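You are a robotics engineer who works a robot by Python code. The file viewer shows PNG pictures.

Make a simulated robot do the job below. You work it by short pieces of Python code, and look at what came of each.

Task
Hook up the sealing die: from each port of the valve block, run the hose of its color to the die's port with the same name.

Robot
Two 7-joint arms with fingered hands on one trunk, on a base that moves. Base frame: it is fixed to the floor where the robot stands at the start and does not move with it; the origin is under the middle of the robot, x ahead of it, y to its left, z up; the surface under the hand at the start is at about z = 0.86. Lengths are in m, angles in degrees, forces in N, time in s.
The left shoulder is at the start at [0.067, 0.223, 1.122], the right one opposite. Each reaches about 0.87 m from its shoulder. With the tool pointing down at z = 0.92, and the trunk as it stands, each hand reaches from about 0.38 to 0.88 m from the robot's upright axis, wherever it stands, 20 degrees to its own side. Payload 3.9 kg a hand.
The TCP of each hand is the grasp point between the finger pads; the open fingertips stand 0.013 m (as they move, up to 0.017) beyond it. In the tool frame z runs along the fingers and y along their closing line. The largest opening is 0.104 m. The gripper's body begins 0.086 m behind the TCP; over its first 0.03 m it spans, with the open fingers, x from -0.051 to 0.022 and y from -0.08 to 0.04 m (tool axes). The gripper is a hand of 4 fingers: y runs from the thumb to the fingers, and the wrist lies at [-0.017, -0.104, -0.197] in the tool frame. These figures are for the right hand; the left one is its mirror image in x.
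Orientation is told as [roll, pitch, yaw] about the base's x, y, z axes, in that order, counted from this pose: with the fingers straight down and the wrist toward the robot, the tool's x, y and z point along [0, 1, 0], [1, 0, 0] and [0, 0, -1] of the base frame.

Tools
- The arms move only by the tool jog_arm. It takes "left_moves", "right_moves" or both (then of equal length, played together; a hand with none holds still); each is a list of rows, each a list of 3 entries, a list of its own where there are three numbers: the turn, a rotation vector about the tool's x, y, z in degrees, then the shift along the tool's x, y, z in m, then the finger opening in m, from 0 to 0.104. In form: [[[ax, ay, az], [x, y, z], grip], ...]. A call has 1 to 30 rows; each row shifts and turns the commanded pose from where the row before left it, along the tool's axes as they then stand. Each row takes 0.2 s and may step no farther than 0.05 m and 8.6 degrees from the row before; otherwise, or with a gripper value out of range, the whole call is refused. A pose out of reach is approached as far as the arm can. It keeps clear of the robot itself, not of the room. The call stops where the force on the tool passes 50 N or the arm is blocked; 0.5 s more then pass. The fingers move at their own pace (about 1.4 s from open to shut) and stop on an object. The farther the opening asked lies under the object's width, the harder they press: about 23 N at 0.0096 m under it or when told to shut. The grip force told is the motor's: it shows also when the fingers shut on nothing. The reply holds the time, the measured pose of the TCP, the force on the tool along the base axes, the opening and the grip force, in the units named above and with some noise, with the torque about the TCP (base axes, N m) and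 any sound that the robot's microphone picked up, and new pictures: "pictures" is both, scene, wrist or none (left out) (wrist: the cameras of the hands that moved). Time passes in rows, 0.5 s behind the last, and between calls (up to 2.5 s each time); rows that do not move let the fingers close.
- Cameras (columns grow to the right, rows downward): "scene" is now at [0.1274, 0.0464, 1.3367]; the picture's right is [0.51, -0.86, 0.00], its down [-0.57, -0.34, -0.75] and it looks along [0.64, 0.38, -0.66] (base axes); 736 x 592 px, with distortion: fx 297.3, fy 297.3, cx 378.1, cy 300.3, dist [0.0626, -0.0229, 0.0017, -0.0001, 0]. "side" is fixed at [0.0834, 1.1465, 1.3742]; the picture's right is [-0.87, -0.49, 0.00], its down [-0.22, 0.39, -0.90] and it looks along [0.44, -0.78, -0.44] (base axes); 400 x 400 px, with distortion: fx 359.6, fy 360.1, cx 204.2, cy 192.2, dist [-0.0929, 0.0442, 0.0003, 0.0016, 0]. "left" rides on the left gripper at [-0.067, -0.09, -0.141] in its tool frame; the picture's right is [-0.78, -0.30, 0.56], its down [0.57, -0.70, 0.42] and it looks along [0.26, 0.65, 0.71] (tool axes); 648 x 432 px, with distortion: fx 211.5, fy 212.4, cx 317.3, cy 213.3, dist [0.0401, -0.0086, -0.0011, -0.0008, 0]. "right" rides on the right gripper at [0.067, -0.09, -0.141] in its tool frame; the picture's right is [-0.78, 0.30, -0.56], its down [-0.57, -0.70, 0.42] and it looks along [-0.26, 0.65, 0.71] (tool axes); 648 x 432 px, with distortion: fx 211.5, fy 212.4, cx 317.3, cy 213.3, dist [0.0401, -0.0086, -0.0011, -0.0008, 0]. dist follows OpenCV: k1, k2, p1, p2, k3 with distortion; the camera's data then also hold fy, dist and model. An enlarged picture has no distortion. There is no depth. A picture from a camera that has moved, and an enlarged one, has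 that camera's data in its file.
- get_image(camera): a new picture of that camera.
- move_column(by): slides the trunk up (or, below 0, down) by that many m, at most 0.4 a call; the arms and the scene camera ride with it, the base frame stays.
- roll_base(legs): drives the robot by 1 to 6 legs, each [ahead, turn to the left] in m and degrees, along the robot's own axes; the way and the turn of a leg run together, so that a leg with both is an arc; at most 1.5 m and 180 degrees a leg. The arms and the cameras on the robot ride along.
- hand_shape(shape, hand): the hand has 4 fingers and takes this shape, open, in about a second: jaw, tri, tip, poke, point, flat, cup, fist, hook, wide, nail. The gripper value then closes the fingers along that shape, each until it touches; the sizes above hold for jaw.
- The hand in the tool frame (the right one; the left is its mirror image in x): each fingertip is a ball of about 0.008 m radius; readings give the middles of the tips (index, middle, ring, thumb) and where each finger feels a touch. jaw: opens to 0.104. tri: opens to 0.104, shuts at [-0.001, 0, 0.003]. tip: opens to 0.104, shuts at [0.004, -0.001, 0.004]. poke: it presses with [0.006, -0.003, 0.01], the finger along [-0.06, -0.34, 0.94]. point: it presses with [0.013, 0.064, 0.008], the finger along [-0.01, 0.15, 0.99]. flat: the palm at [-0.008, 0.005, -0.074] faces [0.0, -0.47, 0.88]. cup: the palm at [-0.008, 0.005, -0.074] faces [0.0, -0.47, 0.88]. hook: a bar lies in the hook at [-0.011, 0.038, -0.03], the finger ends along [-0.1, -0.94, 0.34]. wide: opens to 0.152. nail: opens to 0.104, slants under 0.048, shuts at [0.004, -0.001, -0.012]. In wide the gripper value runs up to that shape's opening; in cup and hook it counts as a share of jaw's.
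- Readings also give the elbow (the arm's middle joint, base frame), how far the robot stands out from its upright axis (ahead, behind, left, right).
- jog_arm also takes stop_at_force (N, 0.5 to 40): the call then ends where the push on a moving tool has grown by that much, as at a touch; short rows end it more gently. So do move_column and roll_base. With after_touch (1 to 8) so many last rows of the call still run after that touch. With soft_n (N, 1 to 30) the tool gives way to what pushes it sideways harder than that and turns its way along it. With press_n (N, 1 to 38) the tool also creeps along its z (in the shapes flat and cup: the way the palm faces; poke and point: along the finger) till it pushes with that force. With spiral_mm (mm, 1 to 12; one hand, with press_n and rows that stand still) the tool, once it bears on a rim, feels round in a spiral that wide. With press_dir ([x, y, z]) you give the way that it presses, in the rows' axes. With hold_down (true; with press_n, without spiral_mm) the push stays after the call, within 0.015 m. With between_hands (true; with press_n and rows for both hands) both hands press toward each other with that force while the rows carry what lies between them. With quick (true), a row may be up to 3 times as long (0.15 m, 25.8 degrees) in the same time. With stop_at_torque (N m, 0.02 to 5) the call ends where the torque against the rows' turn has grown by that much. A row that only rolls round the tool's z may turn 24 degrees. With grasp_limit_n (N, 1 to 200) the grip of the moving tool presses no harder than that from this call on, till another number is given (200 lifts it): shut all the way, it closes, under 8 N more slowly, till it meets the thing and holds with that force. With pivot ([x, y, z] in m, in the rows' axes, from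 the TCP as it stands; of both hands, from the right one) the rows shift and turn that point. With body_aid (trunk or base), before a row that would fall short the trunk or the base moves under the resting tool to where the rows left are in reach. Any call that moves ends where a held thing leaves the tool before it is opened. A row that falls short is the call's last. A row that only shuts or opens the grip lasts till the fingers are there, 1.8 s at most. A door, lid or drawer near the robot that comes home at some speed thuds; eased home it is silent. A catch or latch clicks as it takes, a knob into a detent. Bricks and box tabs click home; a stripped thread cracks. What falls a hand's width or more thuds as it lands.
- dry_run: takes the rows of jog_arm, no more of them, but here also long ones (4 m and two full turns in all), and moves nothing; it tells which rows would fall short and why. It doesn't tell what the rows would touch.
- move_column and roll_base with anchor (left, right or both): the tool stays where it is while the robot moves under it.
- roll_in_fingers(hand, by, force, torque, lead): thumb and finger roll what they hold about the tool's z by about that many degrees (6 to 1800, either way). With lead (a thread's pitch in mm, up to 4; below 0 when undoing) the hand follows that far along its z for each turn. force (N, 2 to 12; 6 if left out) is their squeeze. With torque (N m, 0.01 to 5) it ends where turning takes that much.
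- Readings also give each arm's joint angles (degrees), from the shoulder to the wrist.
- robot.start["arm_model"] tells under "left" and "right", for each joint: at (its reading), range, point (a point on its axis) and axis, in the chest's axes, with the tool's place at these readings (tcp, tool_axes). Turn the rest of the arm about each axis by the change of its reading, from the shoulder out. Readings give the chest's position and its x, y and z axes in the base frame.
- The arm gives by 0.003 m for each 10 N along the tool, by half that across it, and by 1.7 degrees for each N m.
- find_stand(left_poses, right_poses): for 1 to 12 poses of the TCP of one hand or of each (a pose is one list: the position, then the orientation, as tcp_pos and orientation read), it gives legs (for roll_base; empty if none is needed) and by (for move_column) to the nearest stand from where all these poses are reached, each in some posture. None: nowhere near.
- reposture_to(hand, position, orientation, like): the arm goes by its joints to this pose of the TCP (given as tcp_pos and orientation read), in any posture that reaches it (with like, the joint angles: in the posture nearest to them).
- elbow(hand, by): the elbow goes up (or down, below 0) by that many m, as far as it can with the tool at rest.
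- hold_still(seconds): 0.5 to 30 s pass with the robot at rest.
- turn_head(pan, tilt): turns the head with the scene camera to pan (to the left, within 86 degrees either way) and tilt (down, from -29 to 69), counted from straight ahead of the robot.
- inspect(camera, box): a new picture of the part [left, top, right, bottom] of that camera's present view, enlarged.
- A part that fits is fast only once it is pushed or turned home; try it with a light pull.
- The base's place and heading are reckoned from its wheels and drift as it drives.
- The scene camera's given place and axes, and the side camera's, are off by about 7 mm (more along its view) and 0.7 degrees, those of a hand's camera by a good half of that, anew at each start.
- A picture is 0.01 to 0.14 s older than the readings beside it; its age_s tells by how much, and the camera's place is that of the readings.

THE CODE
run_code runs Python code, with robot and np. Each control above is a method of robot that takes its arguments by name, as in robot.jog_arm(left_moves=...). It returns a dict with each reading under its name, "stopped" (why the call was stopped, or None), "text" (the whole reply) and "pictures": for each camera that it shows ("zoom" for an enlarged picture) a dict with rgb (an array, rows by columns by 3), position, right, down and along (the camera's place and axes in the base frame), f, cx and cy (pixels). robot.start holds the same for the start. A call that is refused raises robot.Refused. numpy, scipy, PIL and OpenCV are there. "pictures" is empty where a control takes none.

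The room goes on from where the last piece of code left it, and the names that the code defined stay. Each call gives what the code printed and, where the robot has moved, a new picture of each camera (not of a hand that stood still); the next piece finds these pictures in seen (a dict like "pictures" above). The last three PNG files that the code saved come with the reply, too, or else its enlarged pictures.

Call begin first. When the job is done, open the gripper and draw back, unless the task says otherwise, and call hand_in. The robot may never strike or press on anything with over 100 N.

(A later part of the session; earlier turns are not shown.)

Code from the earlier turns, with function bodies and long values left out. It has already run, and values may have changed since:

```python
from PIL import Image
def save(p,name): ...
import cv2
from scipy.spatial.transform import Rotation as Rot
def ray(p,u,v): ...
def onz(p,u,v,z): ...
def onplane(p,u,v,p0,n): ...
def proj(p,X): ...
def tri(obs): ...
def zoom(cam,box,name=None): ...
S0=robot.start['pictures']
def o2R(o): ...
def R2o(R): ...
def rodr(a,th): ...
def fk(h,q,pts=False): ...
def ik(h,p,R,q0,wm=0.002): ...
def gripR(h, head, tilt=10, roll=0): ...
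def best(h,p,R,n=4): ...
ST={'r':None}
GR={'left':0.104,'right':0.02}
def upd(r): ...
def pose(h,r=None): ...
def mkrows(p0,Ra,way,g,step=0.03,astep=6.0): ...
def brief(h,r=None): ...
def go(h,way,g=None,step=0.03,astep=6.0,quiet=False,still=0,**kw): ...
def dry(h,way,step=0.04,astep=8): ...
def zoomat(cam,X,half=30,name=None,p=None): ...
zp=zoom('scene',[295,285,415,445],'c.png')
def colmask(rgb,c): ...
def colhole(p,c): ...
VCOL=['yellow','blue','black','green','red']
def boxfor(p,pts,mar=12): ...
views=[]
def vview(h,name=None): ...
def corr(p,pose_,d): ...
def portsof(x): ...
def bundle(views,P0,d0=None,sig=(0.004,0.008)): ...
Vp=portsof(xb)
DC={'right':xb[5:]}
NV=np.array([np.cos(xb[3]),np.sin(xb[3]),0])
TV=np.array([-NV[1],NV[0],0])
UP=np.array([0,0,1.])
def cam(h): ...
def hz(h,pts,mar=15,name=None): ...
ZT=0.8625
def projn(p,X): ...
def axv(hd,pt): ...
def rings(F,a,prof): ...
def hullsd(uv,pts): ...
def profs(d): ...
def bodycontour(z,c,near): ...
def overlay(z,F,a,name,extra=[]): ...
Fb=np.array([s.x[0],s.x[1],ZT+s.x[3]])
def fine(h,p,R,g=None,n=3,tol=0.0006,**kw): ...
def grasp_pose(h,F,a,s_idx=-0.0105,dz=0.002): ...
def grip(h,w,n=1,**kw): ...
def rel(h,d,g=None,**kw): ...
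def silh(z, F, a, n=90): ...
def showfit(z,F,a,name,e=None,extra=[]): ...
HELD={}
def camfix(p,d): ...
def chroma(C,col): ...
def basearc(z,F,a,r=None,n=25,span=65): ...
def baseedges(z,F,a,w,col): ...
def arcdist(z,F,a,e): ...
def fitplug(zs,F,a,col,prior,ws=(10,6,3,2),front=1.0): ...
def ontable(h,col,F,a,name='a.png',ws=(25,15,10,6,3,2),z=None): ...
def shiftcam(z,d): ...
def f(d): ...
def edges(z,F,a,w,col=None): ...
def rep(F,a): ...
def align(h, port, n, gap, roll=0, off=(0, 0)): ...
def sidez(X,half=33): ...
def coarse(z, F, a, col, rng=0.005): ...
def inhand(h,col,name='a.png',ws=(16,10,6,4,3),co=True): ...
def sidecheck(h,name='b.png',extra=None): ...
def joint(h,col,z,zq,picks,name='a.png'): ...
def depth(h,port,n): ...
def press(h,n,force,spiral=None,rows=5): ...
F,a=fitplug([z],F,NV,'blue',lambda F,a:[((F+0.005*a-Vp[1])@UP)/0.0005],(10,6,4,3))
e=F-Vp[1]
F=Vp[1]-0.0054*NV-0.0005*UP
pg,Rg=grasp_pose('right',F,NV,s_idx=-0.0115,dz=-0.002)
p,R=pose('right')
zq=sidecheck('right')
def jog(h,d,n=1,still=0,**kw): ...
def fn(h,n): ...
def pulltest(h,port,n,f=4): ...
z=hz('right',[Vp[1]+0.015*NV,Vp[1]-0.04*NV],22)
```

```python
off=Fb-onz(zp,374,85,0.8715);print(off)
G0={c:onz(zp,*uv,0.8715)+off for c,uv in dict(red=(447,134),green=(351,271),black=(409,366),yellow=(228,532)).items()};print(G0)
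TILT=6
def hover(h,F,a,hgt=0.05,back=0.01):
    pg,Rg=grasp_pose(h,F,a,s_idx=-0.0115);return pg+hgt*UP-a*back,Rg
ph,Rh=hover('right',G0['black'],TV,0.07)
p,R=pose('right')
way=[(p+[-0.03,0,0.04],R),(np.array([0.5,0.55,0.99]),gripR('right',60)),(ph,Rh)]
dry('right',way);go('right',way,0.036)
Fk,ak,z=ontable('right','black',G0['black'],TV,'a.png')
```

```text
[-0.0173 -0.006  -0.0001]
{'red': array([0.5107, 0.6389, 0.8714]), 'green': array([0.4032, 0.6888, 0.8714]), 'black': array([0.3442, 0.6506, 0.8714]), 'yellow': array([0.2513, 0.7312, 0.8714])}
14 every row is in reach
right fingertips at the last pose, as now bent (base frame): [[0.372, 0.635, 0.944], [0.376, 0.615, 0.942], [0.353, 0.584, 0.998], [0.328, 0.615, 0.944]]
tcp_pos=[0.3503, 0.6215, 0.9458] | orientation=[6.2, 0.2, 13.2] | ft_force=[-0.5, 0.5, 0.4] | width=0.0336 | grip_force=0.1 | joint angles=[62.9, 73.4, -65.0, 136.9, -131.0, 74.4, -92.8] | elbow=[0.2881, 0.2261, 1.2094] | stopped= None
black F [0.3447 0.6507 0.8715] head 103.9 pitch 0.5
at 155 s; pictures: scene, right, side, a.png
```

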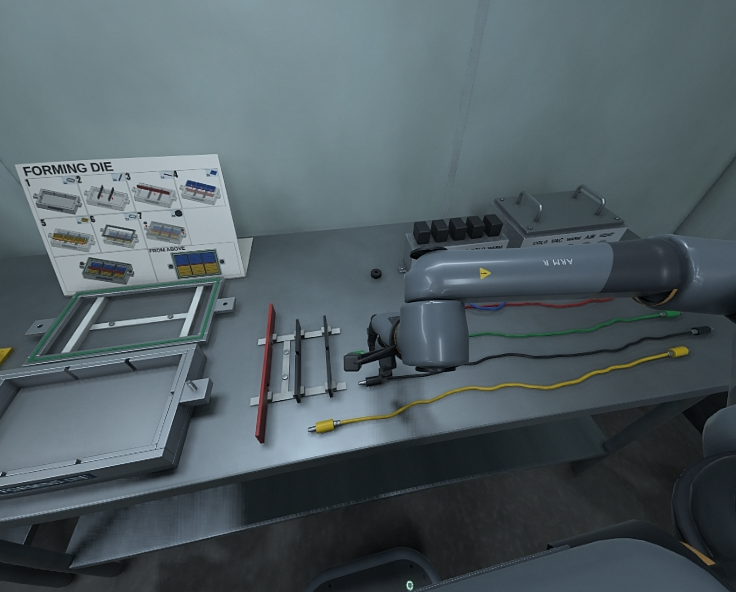

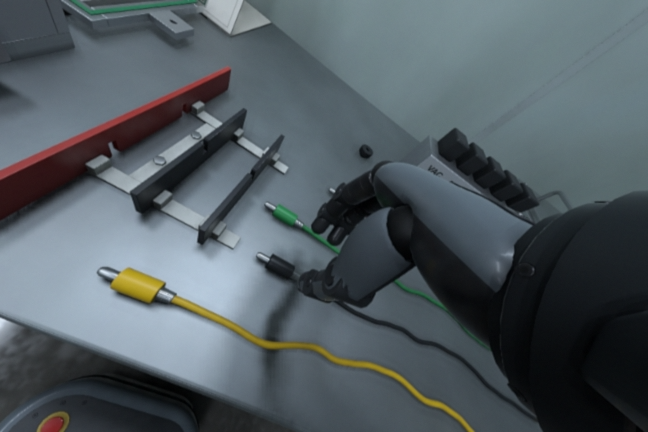

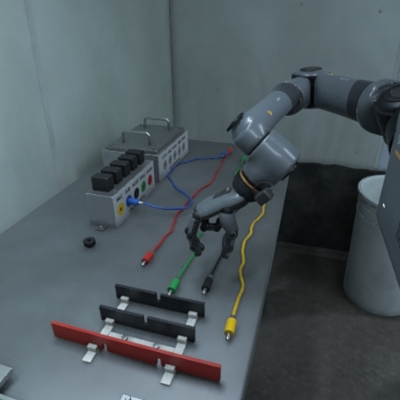

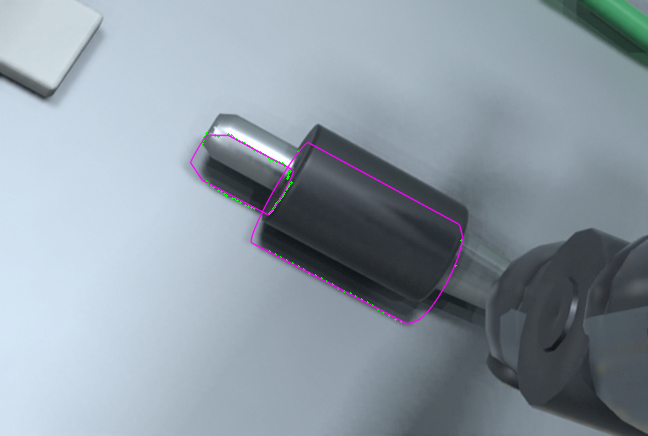

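```python
def manual(z,uf,ur,name='a.png'):
    F,B=onz(z,*uf,ZT+0.009),onz(z,*ur,ZT+0.009);a=(F-B)/np.linalg.norm(F-B);print(F,np.linalg.norm(F-B),np.degrees(np.arctan2(a[1],a[0])));overlay(z,F,a,name);return F,a
Fk,ak=manual(z,(292,171),(445,256))
def descend(h,F,a,w=0.034,s_idx=-0.0115):
    pg,Rg=grasp_pose(h,F,a,s_idx=s_idx,dz=0)
    fine(h,pg+[0,0,0.022],Rg,w)
    r=go(h,[(pg+[0,0,-0.005],Rg)],step=0.003,stop_at_force=2.5);print('expected z',pg[2]);return pg,Rg
def take(h,F,a,w=0.004):
    grip(h,0.021);r=grip(h,w,3);brief(h)
    p,R=pose(h);HELD[h]=(R.T@(F-p),R.T@a);print('held',HELD[h])
pg,Rg=descend('right',Fk,ak)
z=hz('right',[Fk+0.015*ak,Fk-0.04*ak],28);overlay(z,Fk,ak,'b.png')
```

```text
[0.3488 0.6515 0.8715] 0.029801912843790697 102.83151895649101
tcp_pos=[0.3547, 0.6334, 0.8736] | orientation=[6.0, -0.2, 12.8] | ft_force=[-0.6, -1.5, 1.7] | width=0.0327 | grip_force=0.1 | joint angles=[57.0, 65.3, -71.7, 131.4, -144.9, 72.8, -89.1] | elbow=[0.2973, 0.2456, 1.1595] | stopped= stopped in row 10 (right hand): the force on the tool changed by as much as was asked; the commanded pose now lies on the row's line, as far along as the tool got
    right_touch: [-, [-0.0166, 0.0225, 0.0137], -, -]
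    stopped in row 10 (right hand): the force on the tool changed by as much as was asked; the commanded pose now lies on the row's line, as far along as the tool got
expected z 0.8751376193286905
at 160 s; pictures: scene, right, side, a.png, b.png
```

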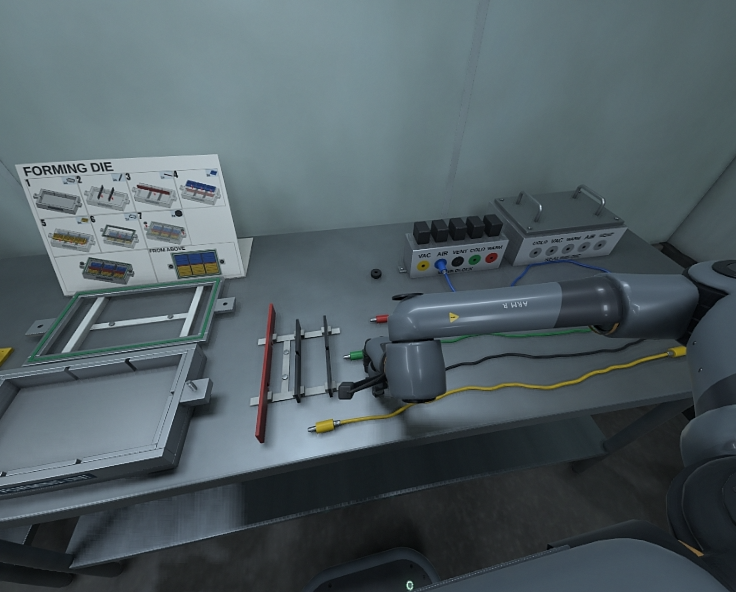

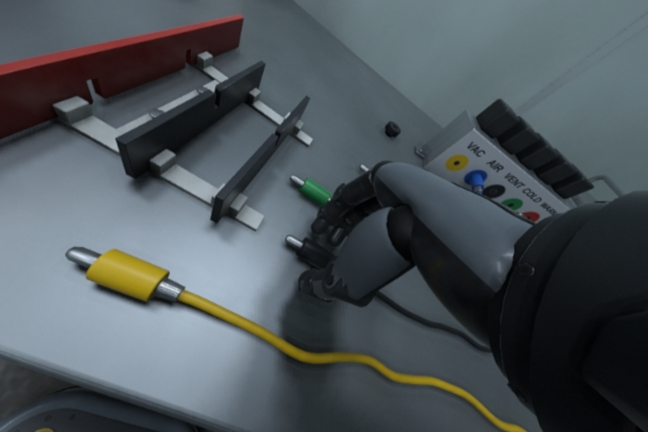

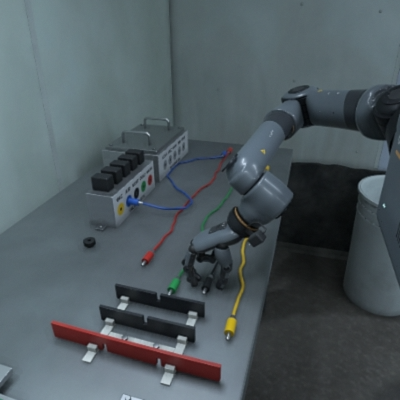

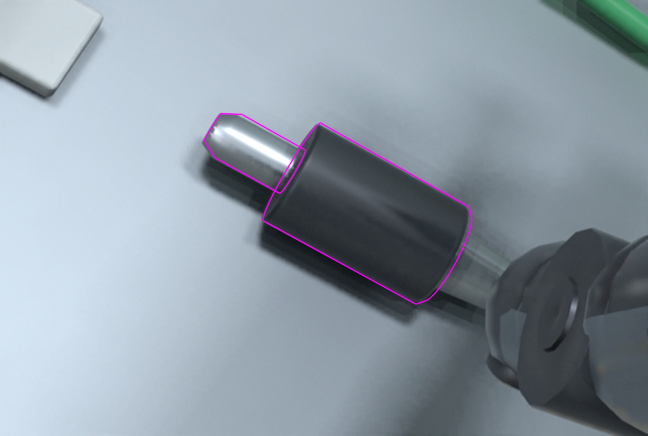

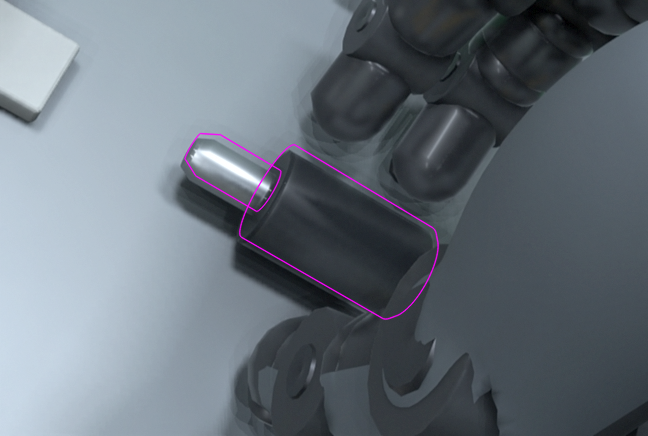

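```python
take('right',Fk,ak)
r=rel('right',[0,0,0.03],step=0.008)
z=inhand('right','black',ws=(8,6,4,3))
p1,R1=align('right',Vp[2],NV,0.05);p,R=pose('right')
way=[(p+0.05*UP-0.02*TV,R),(np.array([0.47,0.53,0.97]),gripR('right',60,TILT)),(p1+[0,0,0.045],R1),(p1,R1)]
dry('right',way)
```

```text
tcp_pos=[0.355, 0.6335, 0.8735] | orientation=[6.0, -0.2, 12.8] | ft_force=[-0.1, 0.1, 1.7] | mean force=[0.37, -0.12, 0.69] | width=0.0161 | grip_force=22.9 | joint angles=[57.0, 65.3, -71.7, 131.3, -144.9, 72.7, -89.1] | elbow=[0.2973, 0.2456, 1.1595] | stopped= None
    right_touch: [[0.0078, 0.0114, 0.0035], [-0.0118, 0.0111, 0.0043], -, [-0.0005, -0.0059, 0.003]]
held (array([ 0.0186, -0.0021,  0.004 ]), array([ 0.9945, -0.0006,  0.1045]))
tcp_pos=[0.3546, 0.6335, 0.9037] | orientation=[6.0, -0.2, 12.8] | ft_force=[-0.6, -0.3, -0.5] | width=0.0155 | grip_force=22.9 | joint angles=[59.6, 67.7, -68.9, 133.5, -139.6, 74.3, -90.4] | elbow=[0.2998, 0.2416, 1.1786] | stopped= None
    right_touch: [[0.0079, 0.0105, 0.0041], [-0.0106, 0.0108, 0.0031], -, [0.0006, -0.0058, 0.0026]]
tips [[0.0084, 0.0161, 0.0027], [-0.0106, 0.0157, 0.0019], [0.0003, -0.0114, 0.0017]] y0 0.0022
in hand F [0.0167 0.0023 0.0115] axis [0.9988 0.0078 0.049 ] tip [0.0316 0.0025 0.0122] pitch in base 3.2
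16 every row is in reach
right fingertips at the last pose, as now bent (base frame): [[0.633, 0.398, 0.91], [0.615, 0.394, 0.909], [0.588, 0.408, 0.975], [0.619, 0.424, 0.911]]
at 165 s; pictures: scene, right, side, a.png
```

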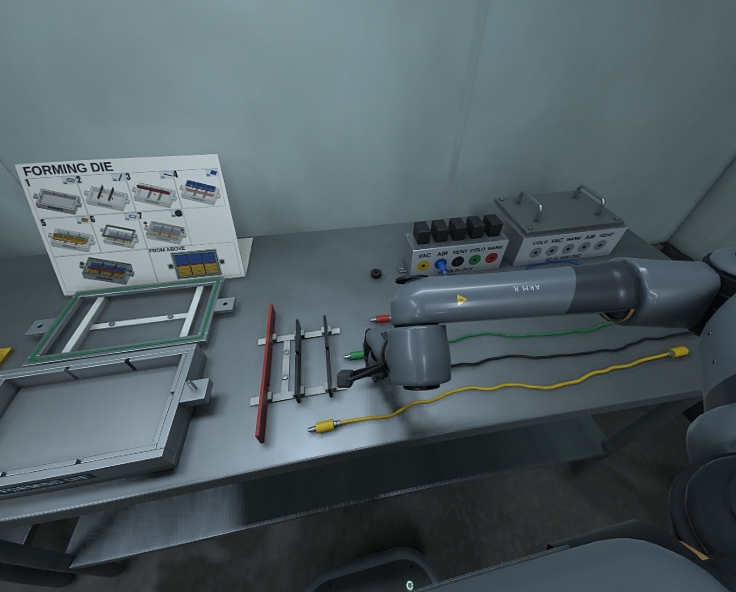

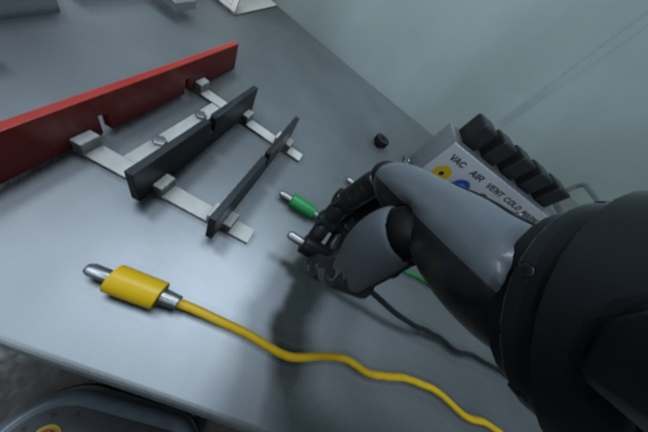

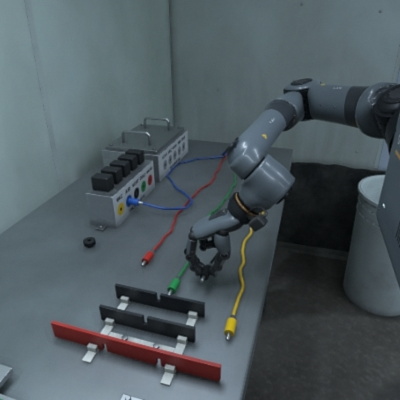

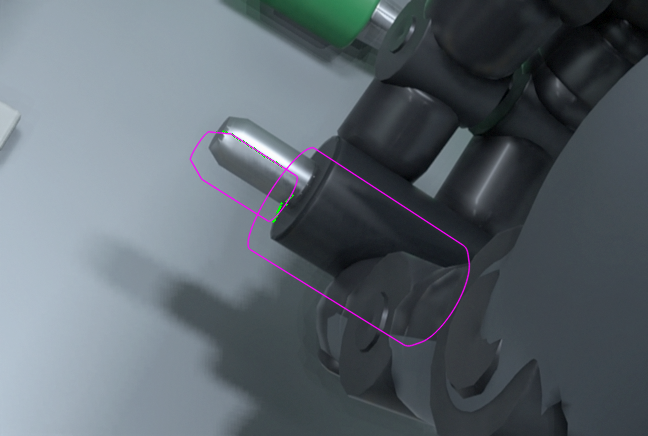

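```python
def seed(h,z,uf,ut,y0):
    p,R=pose(h);F=onplane(z,*uf,p+R[:,1]*y0,R[:,1]);T=onplane(z,*ut,p+R[:,1]*y0,R[:,1]);a=(T-F)/np.linalg.norm(T-F)
    HELD[h]=(R.T@(F-p),R.T@a);print('seed',HELD[h],np.linalg.norm(T-F))
seed('right',z,(302,187),(218,135),0.0022)
z=inhand('right','black','c.png',ws=(4,3,2))
p1,R1=align('right',Vp[2],NV,0.05);p,R=pose('right')
way=[(p+0.05*UP-0.02*TV,R),(np.array([0.47,0.53,0.97]),gripR('right',60,TILT)),(p1+[0,0,0.045],R1),(p1+0.01*UP,R1)]
go('right',way,step=0.015,astep=4)
z=inhand('right','black',ws=(6,4,3,2));zq=sidecheck('right')
```

```text
seed (array([0.0164, 0.0022, 0.0057]), array([ 0.9979, -0.    ,  0.0648])) 0.014894957842222072
tips [[0.0084, 0.0161, 0.0027], [-0.0106, 0.0157, 0.0019], [0.0003, -0.0114, 0.0017]] y0 0.0022
in hand F [0.016  0.0035 0.0072] axis [0.9872 0.0636 0.1464] tip [0.0308 0.0044 0.0094] pitch in base -2.4
tcp_pos=[0.6212, 0.4139, 0.9171] | orientation=[8.0, 0.0, -73.1] | ft_force=[0.6, -0.9, 0.2] | width=0.0161 | grip_force=23.1 | joint angles=[62.6, 63.3, -63.0, 78.3, -130.7, 94.2, -61.9] | elbow=[0.3116, 0.2625, 1.182] | stopped= None
    right_touch: [[0.0088, 0.0105, 0.004], [-0.0108, 0.0099, 0.0031], -, [0.0002, -0.0071, 0.003]]
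tips [[0.0084, 0.0161, 0.0027], [-0.0103, 0.0155, 0.0037], [0.0003, -0.012, 0.0024]] y0 0.0019
in hand F [0.0165 0.0026 0.0066] axis [0.9866 0.0462 0.1564] tip [0.0313 0.0033 0.0089] pitch in base -1.0
at 175 s; pictures: scene, right, side, c.png, a.png, b.png
```

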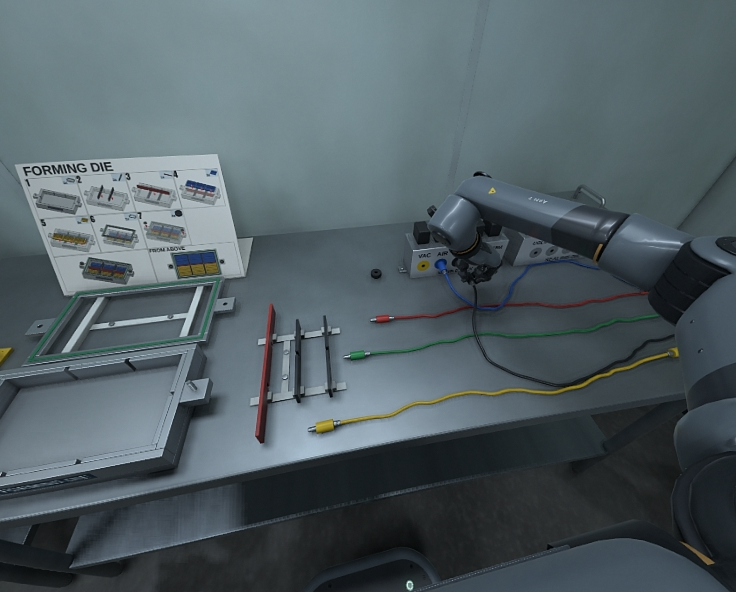

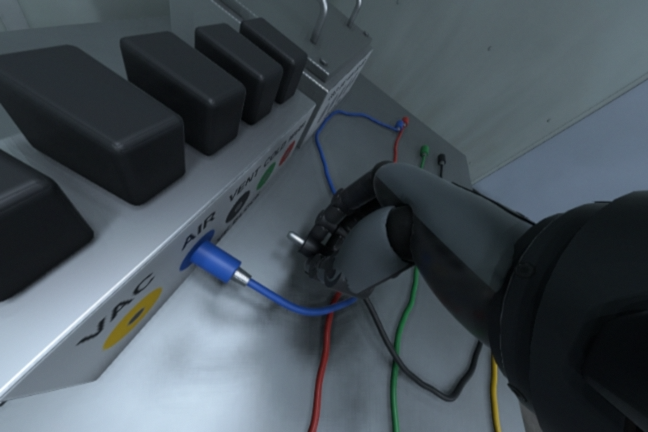

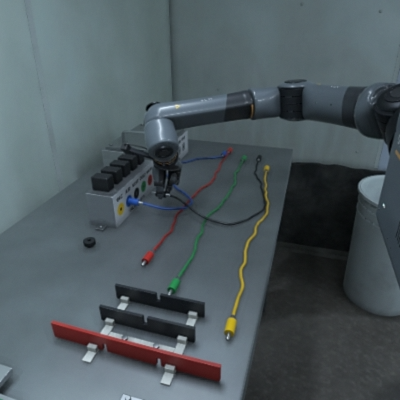

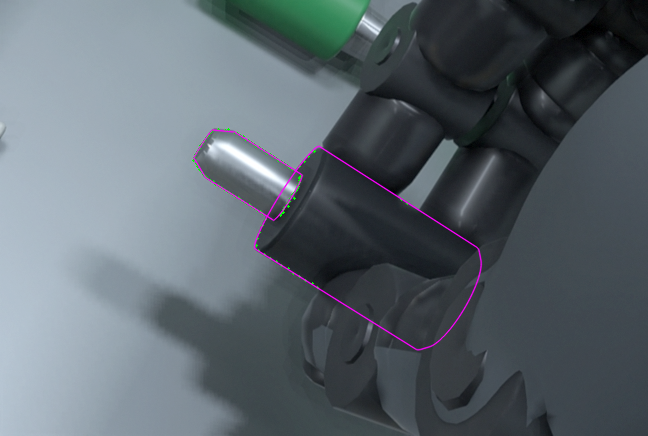

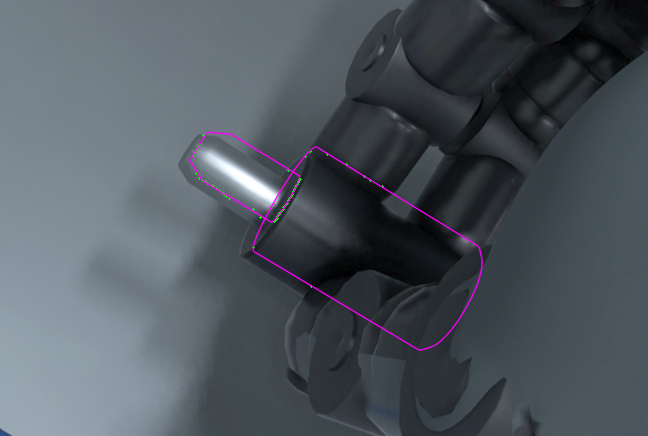

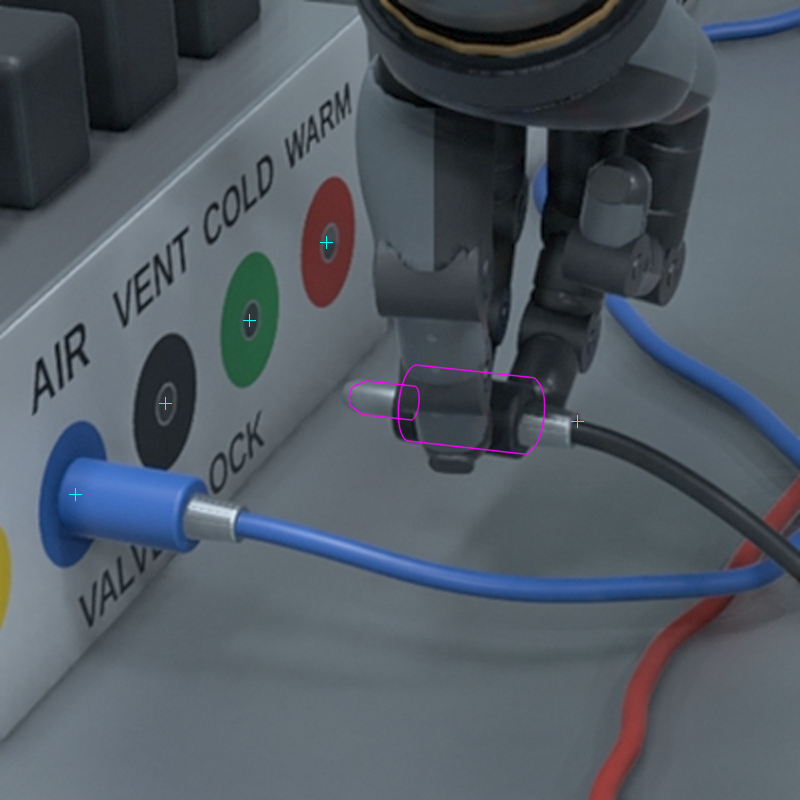

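```python
for zz,ps,_ in views:
    p,R=ps;print(R.T@(zz['position']-p),R.T@zz['along'],R.T@zz['right'])
for i in range(3):
    upd(robot.hold_still(seconds=0.5));zz=robot.get_image(camera='right')['pictures']['right'];p,R=pose('right');print('now',p,R.T@(zz['position']-p),R.T@zz['along'],R.T@zz['right'])
print(z['f'],z['cx'],z['cy'])
zz=zoom('right',[260,205,368,277],'a.png');print(zz['f'],zz['cx'],zz['cy'])
```

```text
[ 0.0675 -0.0897 -0.1406] [-0.2641  0.6483  0.7141] [-0.7763  0.2964 -0.5562]
[ 0.0681 -0.0907 -0.1398] [-0.2649  0.6475  0.7146] [-0.7745  0.2988 -0.5578]
[ 0.0694 -0.0911 -0.1404] [-0.2664  0.6501  0.7117] [-0.7744  0.2951 -0.5594]
[ 0.0694 -0.0908 -0.1403] [-0.2639  0.649   0.7135] [-0.7765  0.296  -0.5564]
[ 0.0679 -0.0889 -0.1406] [-0.266   0.6448  0.7165] [-0.7748  0.2994 -0.5569]
[ 0.0674 -0.0901 -0.1405] [-0.2656  0.65    0.712 ] [-0.7751  0.2951 -0.5587]
[ 0.0691 -0.0898 -0.1398] [-0.2655  0.6483  0.7136] [-0.7757  0.296  -0.5575]
[ 0.0677 -0.09   -0.1401] [-0.2655  0.6508  0.7113] [-0.7759  0.2937 -0.5584]
now [0.6213 0.414  0.9171] [ 0.0672 -0.0905 -0.1402] [-0.2629  0.6473  0.7154] [-0.7773  0.2972 -0.5547]
now [0.6213 0.414  0.917 ] [ 0.0672 -0.0905 -0.1403] [-0.2629  0.6473  0.7154] [-0.7773  0.2972 -0.5547]
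now [0.6213 0.414  0.917 ] [ 0.0672 -0.0905 -0.1403] [-0.2629  0.6473  0.7154] [-0.7773  0.2972 -0.5547]
1255.8 361.0 31.1
1272.9 343.5 52.4
at 177 s; pictures: scene, side, a.png
```

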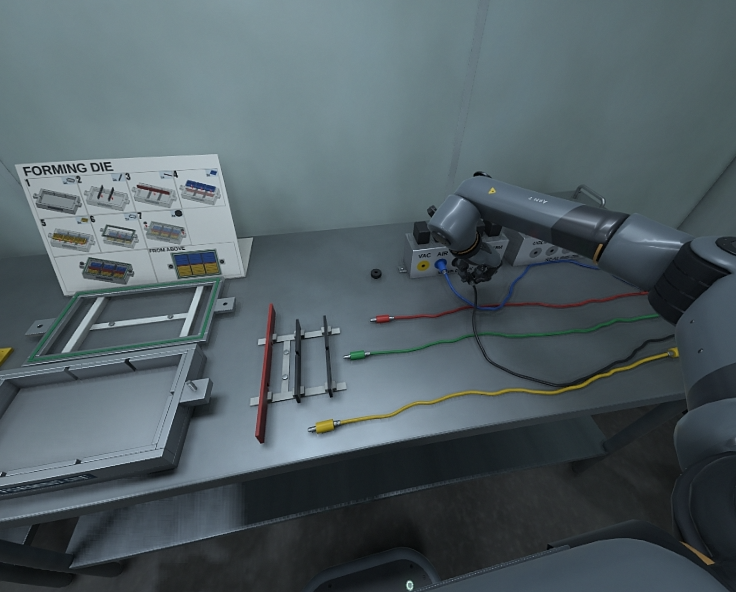

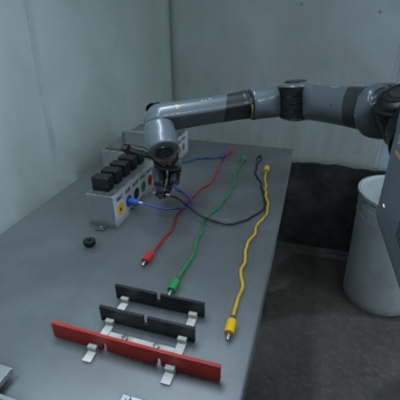

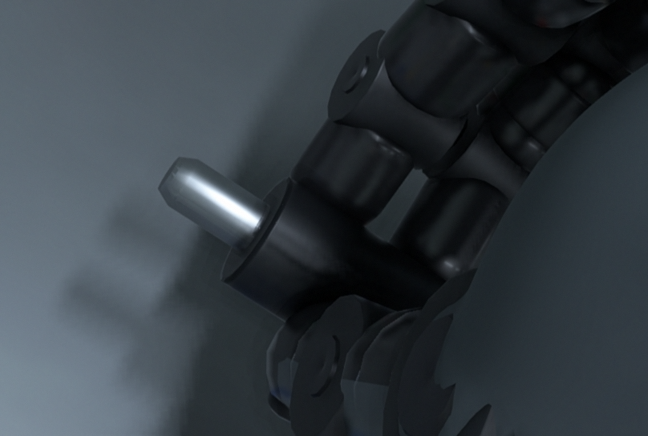

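```python
def camR(z): return np.c_[z['right'],z['down'],z['along']]
CT={'right':(np.mean([ps[1].T@(zz['position']-ps[0]) for zz,ps,_ in views],0),Rot.from_matrix([ps[1].T@camR(zz) for zz,ps,_ in views]).mean().as_matrix())}
def fromtcp(h,z,ps):
    q=dict(z);p,R=ps;q['position']=p+R@CT[h][0];M=R@CT[h][1];q['right'],q['down'],q['along']=M.T;return q
v2=[(fromtcp('right',zz,ps),ps,o) for zz,ps,o in views]
x2=bundle(v2,Vp);x1=bundle(views,Vp)
```

```text
x [ 0.7008  0.4303  0.9009  0.2415  0.0481  0.0008 -0.0094 -0.0012 -0.006   0.0009 -0.0085] head 13.834396604954186 
sd [0.0003 0.0003 0.0006 0.0024 0.0001 0.0007 0.0008 0.0007 0.002  0.0015 0.0018] rms mm 0.33140751452163714 max 0.8785898628373701
x [ 0.7027  0.4296  0.9025  0.2293  0.0482  0.0047 -0.0076 -0.0038 -0.003  -0.0027  0.0031] head 13.140763722940163 
sd [0.0003 0.0003 0.0006 0.0024 0.0001 0.0007 0.0008 0.0007 0.002  0.0015 0.0018] rms mm 0.38142143846564003 max 0.915641851635729
at 177 s; pictures: none, as the robot has not moved
```

```python
Vold=Vp.copy();Vp=portsof(x2);DC['right']=x2[5:];HD=13.6;NV=axv(np.radians(HD),0);TV=np.cross(UP,NV);ZT=0.8612
def hz(h,pts,mar=15,name=None):
    r=upd(robot.hold_still(seconds=0.5));ps=pose(h)
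    p=corr(fromtcp(h,seen_cam[h],ps),ps,DC[h]);z=zoom(h,boxfor(p,pts,mar),name);return corr(fromtcp(h,z,ps),ps,DC[h])
seen_cam={h:S0[h] for h in('left','right')}
def cam(h):
    r=upd(robot.hold_still(seconds=0.5));ps=pose(h);return corr(fromtcp(h,robot.get_image(camera=h)['pictures'][h],ps),ps,DC[h])
zq0=zoom('side',[110,165,176,231]);obs={i:colhole(zq0,VCOL[i]) for i in(0,3,4)};dd=np.array([np.array(o)-projn(zq0,Vp[i]) for i,o in obs.items() if o]);print(dd);SIDE_D=dd.mean(0)/zq0['f']
ps=pose('right');z=corr(fromtcp('right',zz,ps),ps,DC['right'])
seed('right',z,(257,229),(169,175),0.002)
z=inhand('right','black',ws=(4,3,2));zq=sidecheck('right')
```

```text
[[-27.844  -19.0004]
 [-22.4895 -18.5272]
 [-20.7165 -18.3221]]
seed (array([0.0151, 0.002 , 0.0108]), array([ 0.9961, -0.    ,  0.0887])) 0.015397082897215024
tips [[0.0084, 0.0161, 0.0027], [-0.0103, 0.0155, 0.0037], [-0.0003, -0.0119, 0.0025]] y0 0.002
in hand F [0.0148 0.0019 0.0108] axis [ 0.9988 -0.0056  0.0477] tip [0.0298 0.0018 0.0115] pitch in base 5.3
at 179 s; pictures: scene, side, a.png, b.png
```

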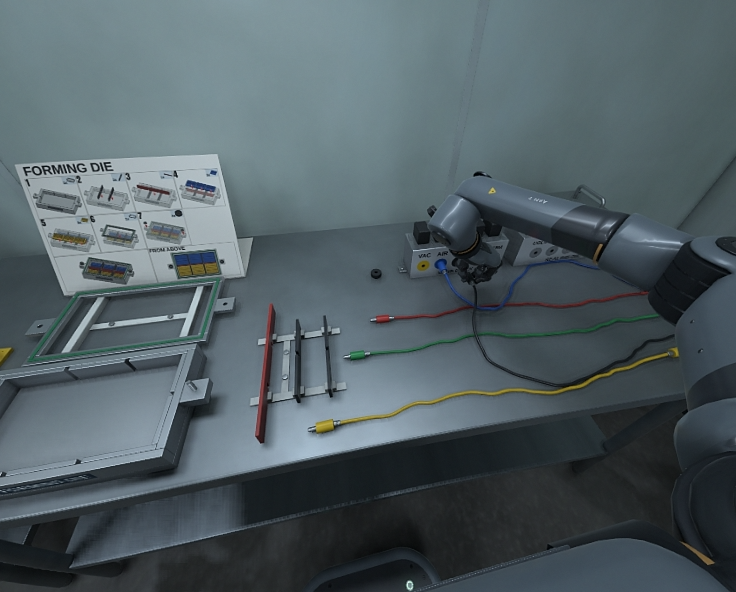

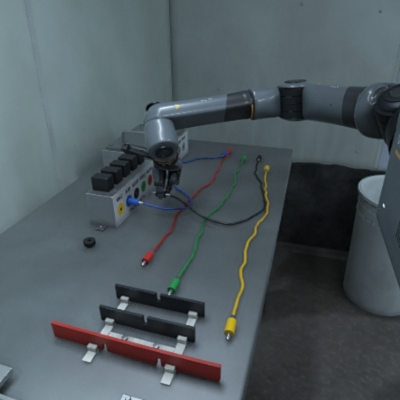

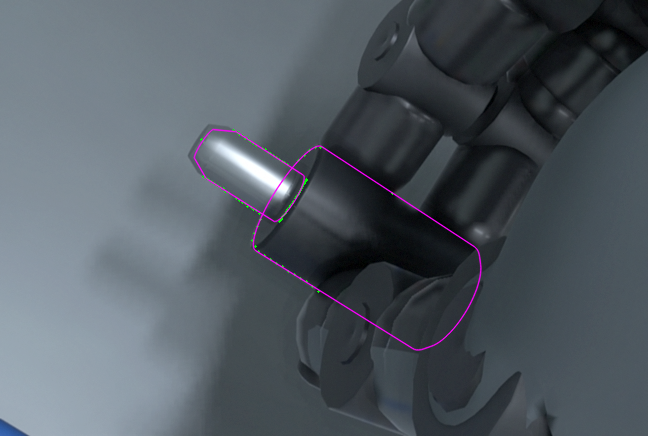

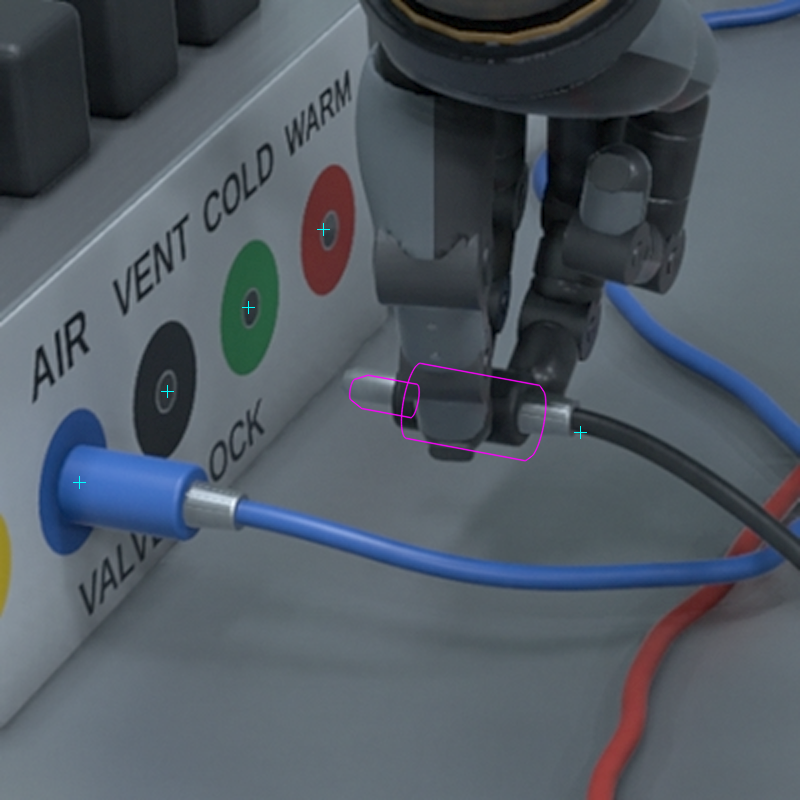

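```python
DC['right']=x1[5:];Vp=Vold.copy();Vp[:,2]=0.9014;HD=13.2;NV=axv(np.radians(HD),0);TV=np.cross(UP,NV);ZT=0.862
dd=np.array([np.array(o)-projn(zq0,Vp[i]) for i,o in obs.items() if o]);print(dd);SIDE_D=dd.mean(0)/zq0['f']
z=corr(fromtcp('right',zz,ps),ps,DC['right'])
seed('right',z,(257,229),(169,175),0.002)
z=inhand('right','black',ws=(4,3,2));zq=sidecheck('right')
```

```text
[[-22.8665 -16.3195]
 [-21.4025 -16.4567]
 [-20.7492 -16.4108]]
seed (array([0.0176, 0.002 , 0.0072]), array([0.9972, 0.    , 0.0749])) 0.015344090264811852
tips [[0.0084, 0.0161, 0.0027], [-0.0103, 0.0155, 0.0037], [-0.0003, -0.0119, 0.0025]] y0 0.002
in hand F [0.0175 0.0017 0.0068] axis [0.9984 0.0017 0.0565] tip [0.0325 0.0017 0.0076] pitch in base 4.8
at 180 s; pictures: scene, side, a.png, b.png
```

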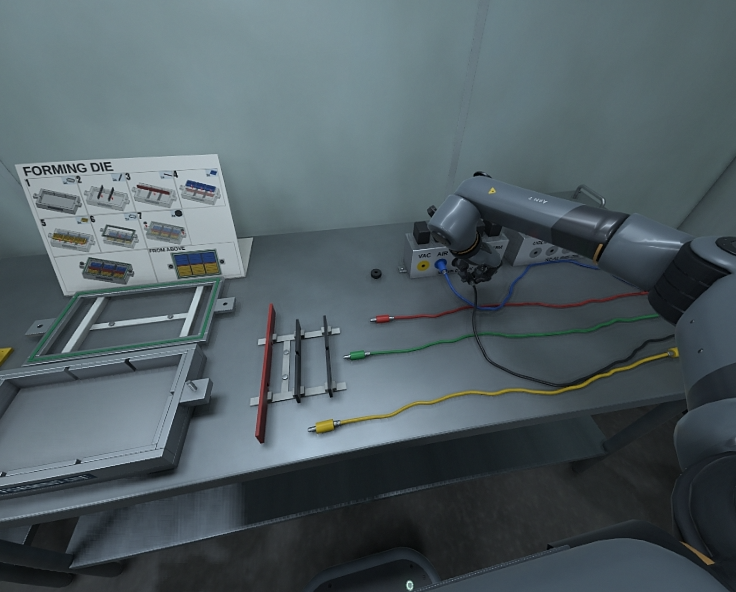

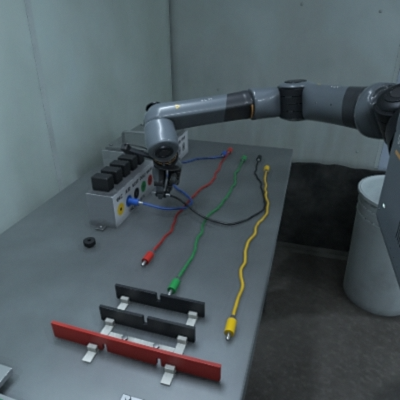

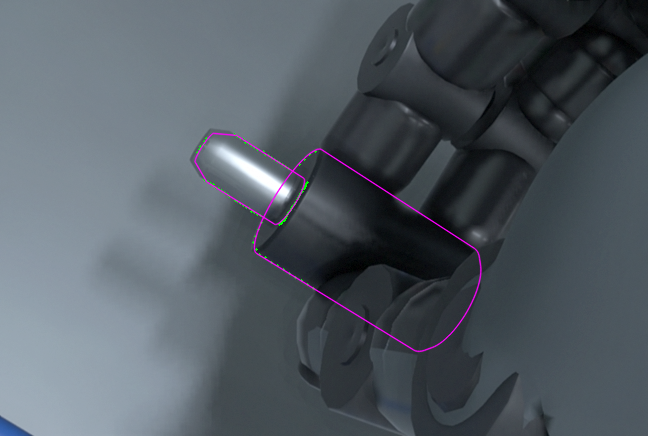

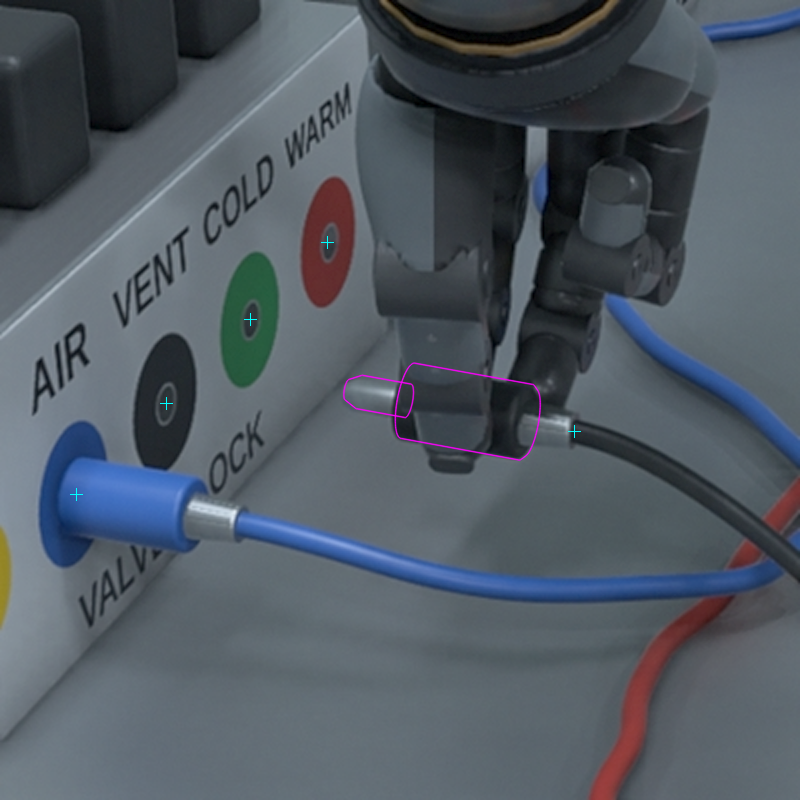

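```python
def approach(h,port,n,roll=0,off=(0,0)):
    p1,R1=align(h,port,n,0.006,roll,off)
    go(h,[(p1-0.02*n,R1)],step=0.01,astep=3,quiet=True,stop_at_force=5);go(h,[(p1-0.003*n,R1)],step=0.006,quiet=True,stop_at_force=5);fine(h,p1,R1);depth(h,port,n);return p1,R1
def feed(h,port,n,d,f,step=0.0015):
    r=jog(h,n*d,n=int(np.ceil(d/step)),stop_at_force=f);brief(h);return depth(h,port,n)
p1,R1=approach('right',Vp[2],NV)
zq=sidecheck('right','a.png')
feed('right',Vp[2],NV,0.017,6)
zq=sidecheck('right')
```

```text
depth -5.3 mm, side -0.8, up -1.6 | force n,t,z [-0.2 -0.3  0.7]
tcp_pos=[0.672, 0.4239, 0.9075] | orientation=[3.2, 0.3, -76.8] | ft_force=[-3.6, -0.8, -0.3] | width=0.0152 | grip_force=22.6 | joint angles=[68.7, 49.1, -64.1, 52.1, -132.1, 93.6, -71.4] | elbow=[0.3406, 0.3298, 1.1718] | stopped= stopped in row 8 (right hand): the force on the tool changed by as much as was asked; the commanded pose now lies on the row's line, as far along as the tool got
    right_touch: [[0.0081, 0.0103, 0.0042], [-0.0109, 0.0112, 0.0043], -, [-0.0005, -0.0073, 0.0033]]
    stopped in row 8 (right hand): the force on the tool changed by as much as was asked; the commanded pose now lies on the row's line, as far along as the tool got
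depth 1.7 mm, side -0.3, up 0.3 | force n,t,z [-3.7  0.  -0.3]
at 187 s; pictures: scene, right, side, a.png, b.png
```

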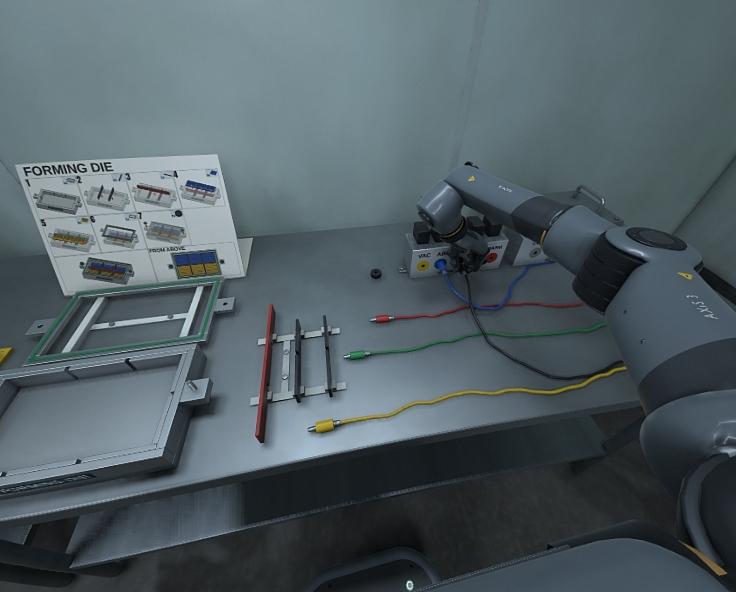

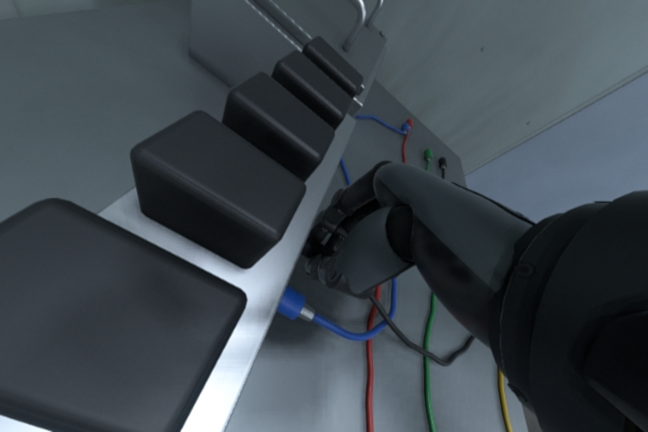

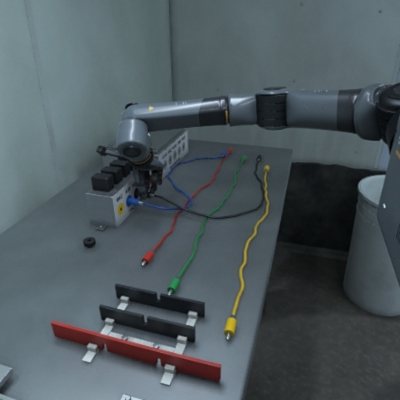

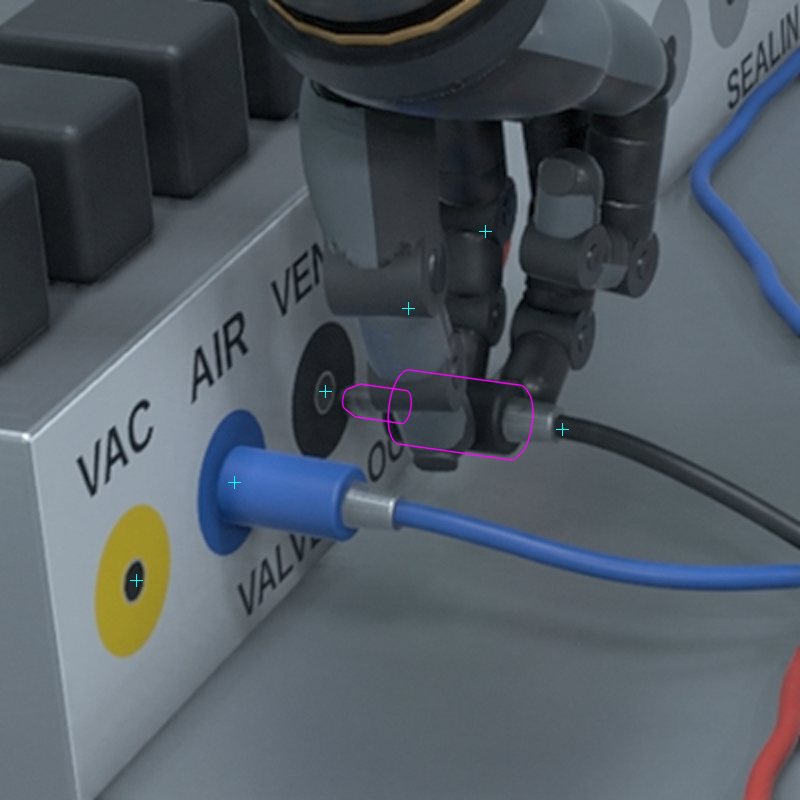

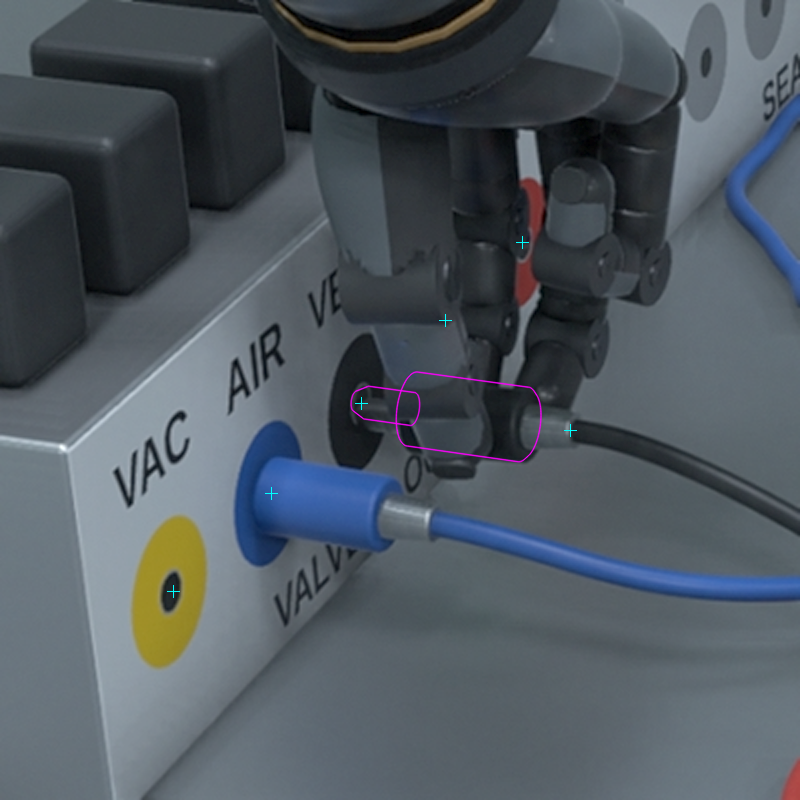

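```python
def tipw(h):
    p,R=pose(h);return p+R@(HELD[h][0]+0.015*HELD[h][1])
def nudge(h,d,rot=(0,0,0),piv=None,n=2):
    # shift d (base) and turn rot (base rotation vector, degrees) about piv, open loop from the commanded pose
    p,R=pose(h);piv=tipw(h) if piv is None else piv;dR=Rot.from_rotvec(np.radians(rot)).as_matrix()
    p1=piv+dR@(p-piv)+np.array(d);rows=mkrows(p,R,[(p1,dR@R)],GR[h],0.003,2)+[[[0,0,0],[0,0,0],GR[h]]]
    return upd(robot.jog_arm(**{h+'_moves':rows}))
def sideraw(X,name='c.png',k=4,half=33,crop=100,marks=[]):
    zq=sidez(X,half);u,v=projn(zq,X).round().astype(int);u=int(np.clip(u,crop,400-crop));v=int(np.clip(v,crop,400-crop))
    im=zq['rgb'][v-crop:v+crop,u-crop:u+crop];im=(255*np.clip(im/200.,0,1)**0.6).astype(np.uint8);im=cv2.resize(im,None,fx=k,fy=k,interpolation=cv2.INTER_CUBIC)
    zq['f']*=k;zq['cx']=(zq['cx']-u+crop+0.5)*k-0.5;zq['cy']=(zq['cy']-v+crop+0.5)*k-0.5;zq['rgb']=im.copy()
    for X in marks: cv2.drawMarker(im,tuple(int(a) for a in projn(zq,X).round()),(255,0,255),cv2.MARKER_CROSS,10,1)
    Image.fromarray(im).save(name);return zq
nudge('right',-0.005*NV);nudge('right',0.002*UP,-4*TV);brief('right');depth('right',Vp[2],NV)
zq=sideraw(Vp[2]-0.025*NV,marks=[Vp[2]-NV*s for s in(0,0.005,0.01,0.02,0.05,0.06)])
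```

```text
tcp_pos=[0.6659, 0.4219, 0.9069] | orientation=[7.1, 0.4, -76.6] | ft_force=[-0.4, 0.6, 0.1] | width=0.0151 | grip_force=23.3 | joint angles=[66.7, 53.0, -63.9, 59.7, -132.2, 92.3, -66.3] | elbow=[0.3356, 0.3075, 1.1701] | stopped= None
    right_touch: [[0.0088, 0.0105, 0.004], [-0.0111, 0.0099, 0.0043], -, [-0.0001, -0.0069, 0.0029]]
depth -4.4 mm, side -0.7, up 1.9 | force n,t,z [-0.3  0.7  0.1]
at 190 s; pictures: scene, right, side, c.png
```

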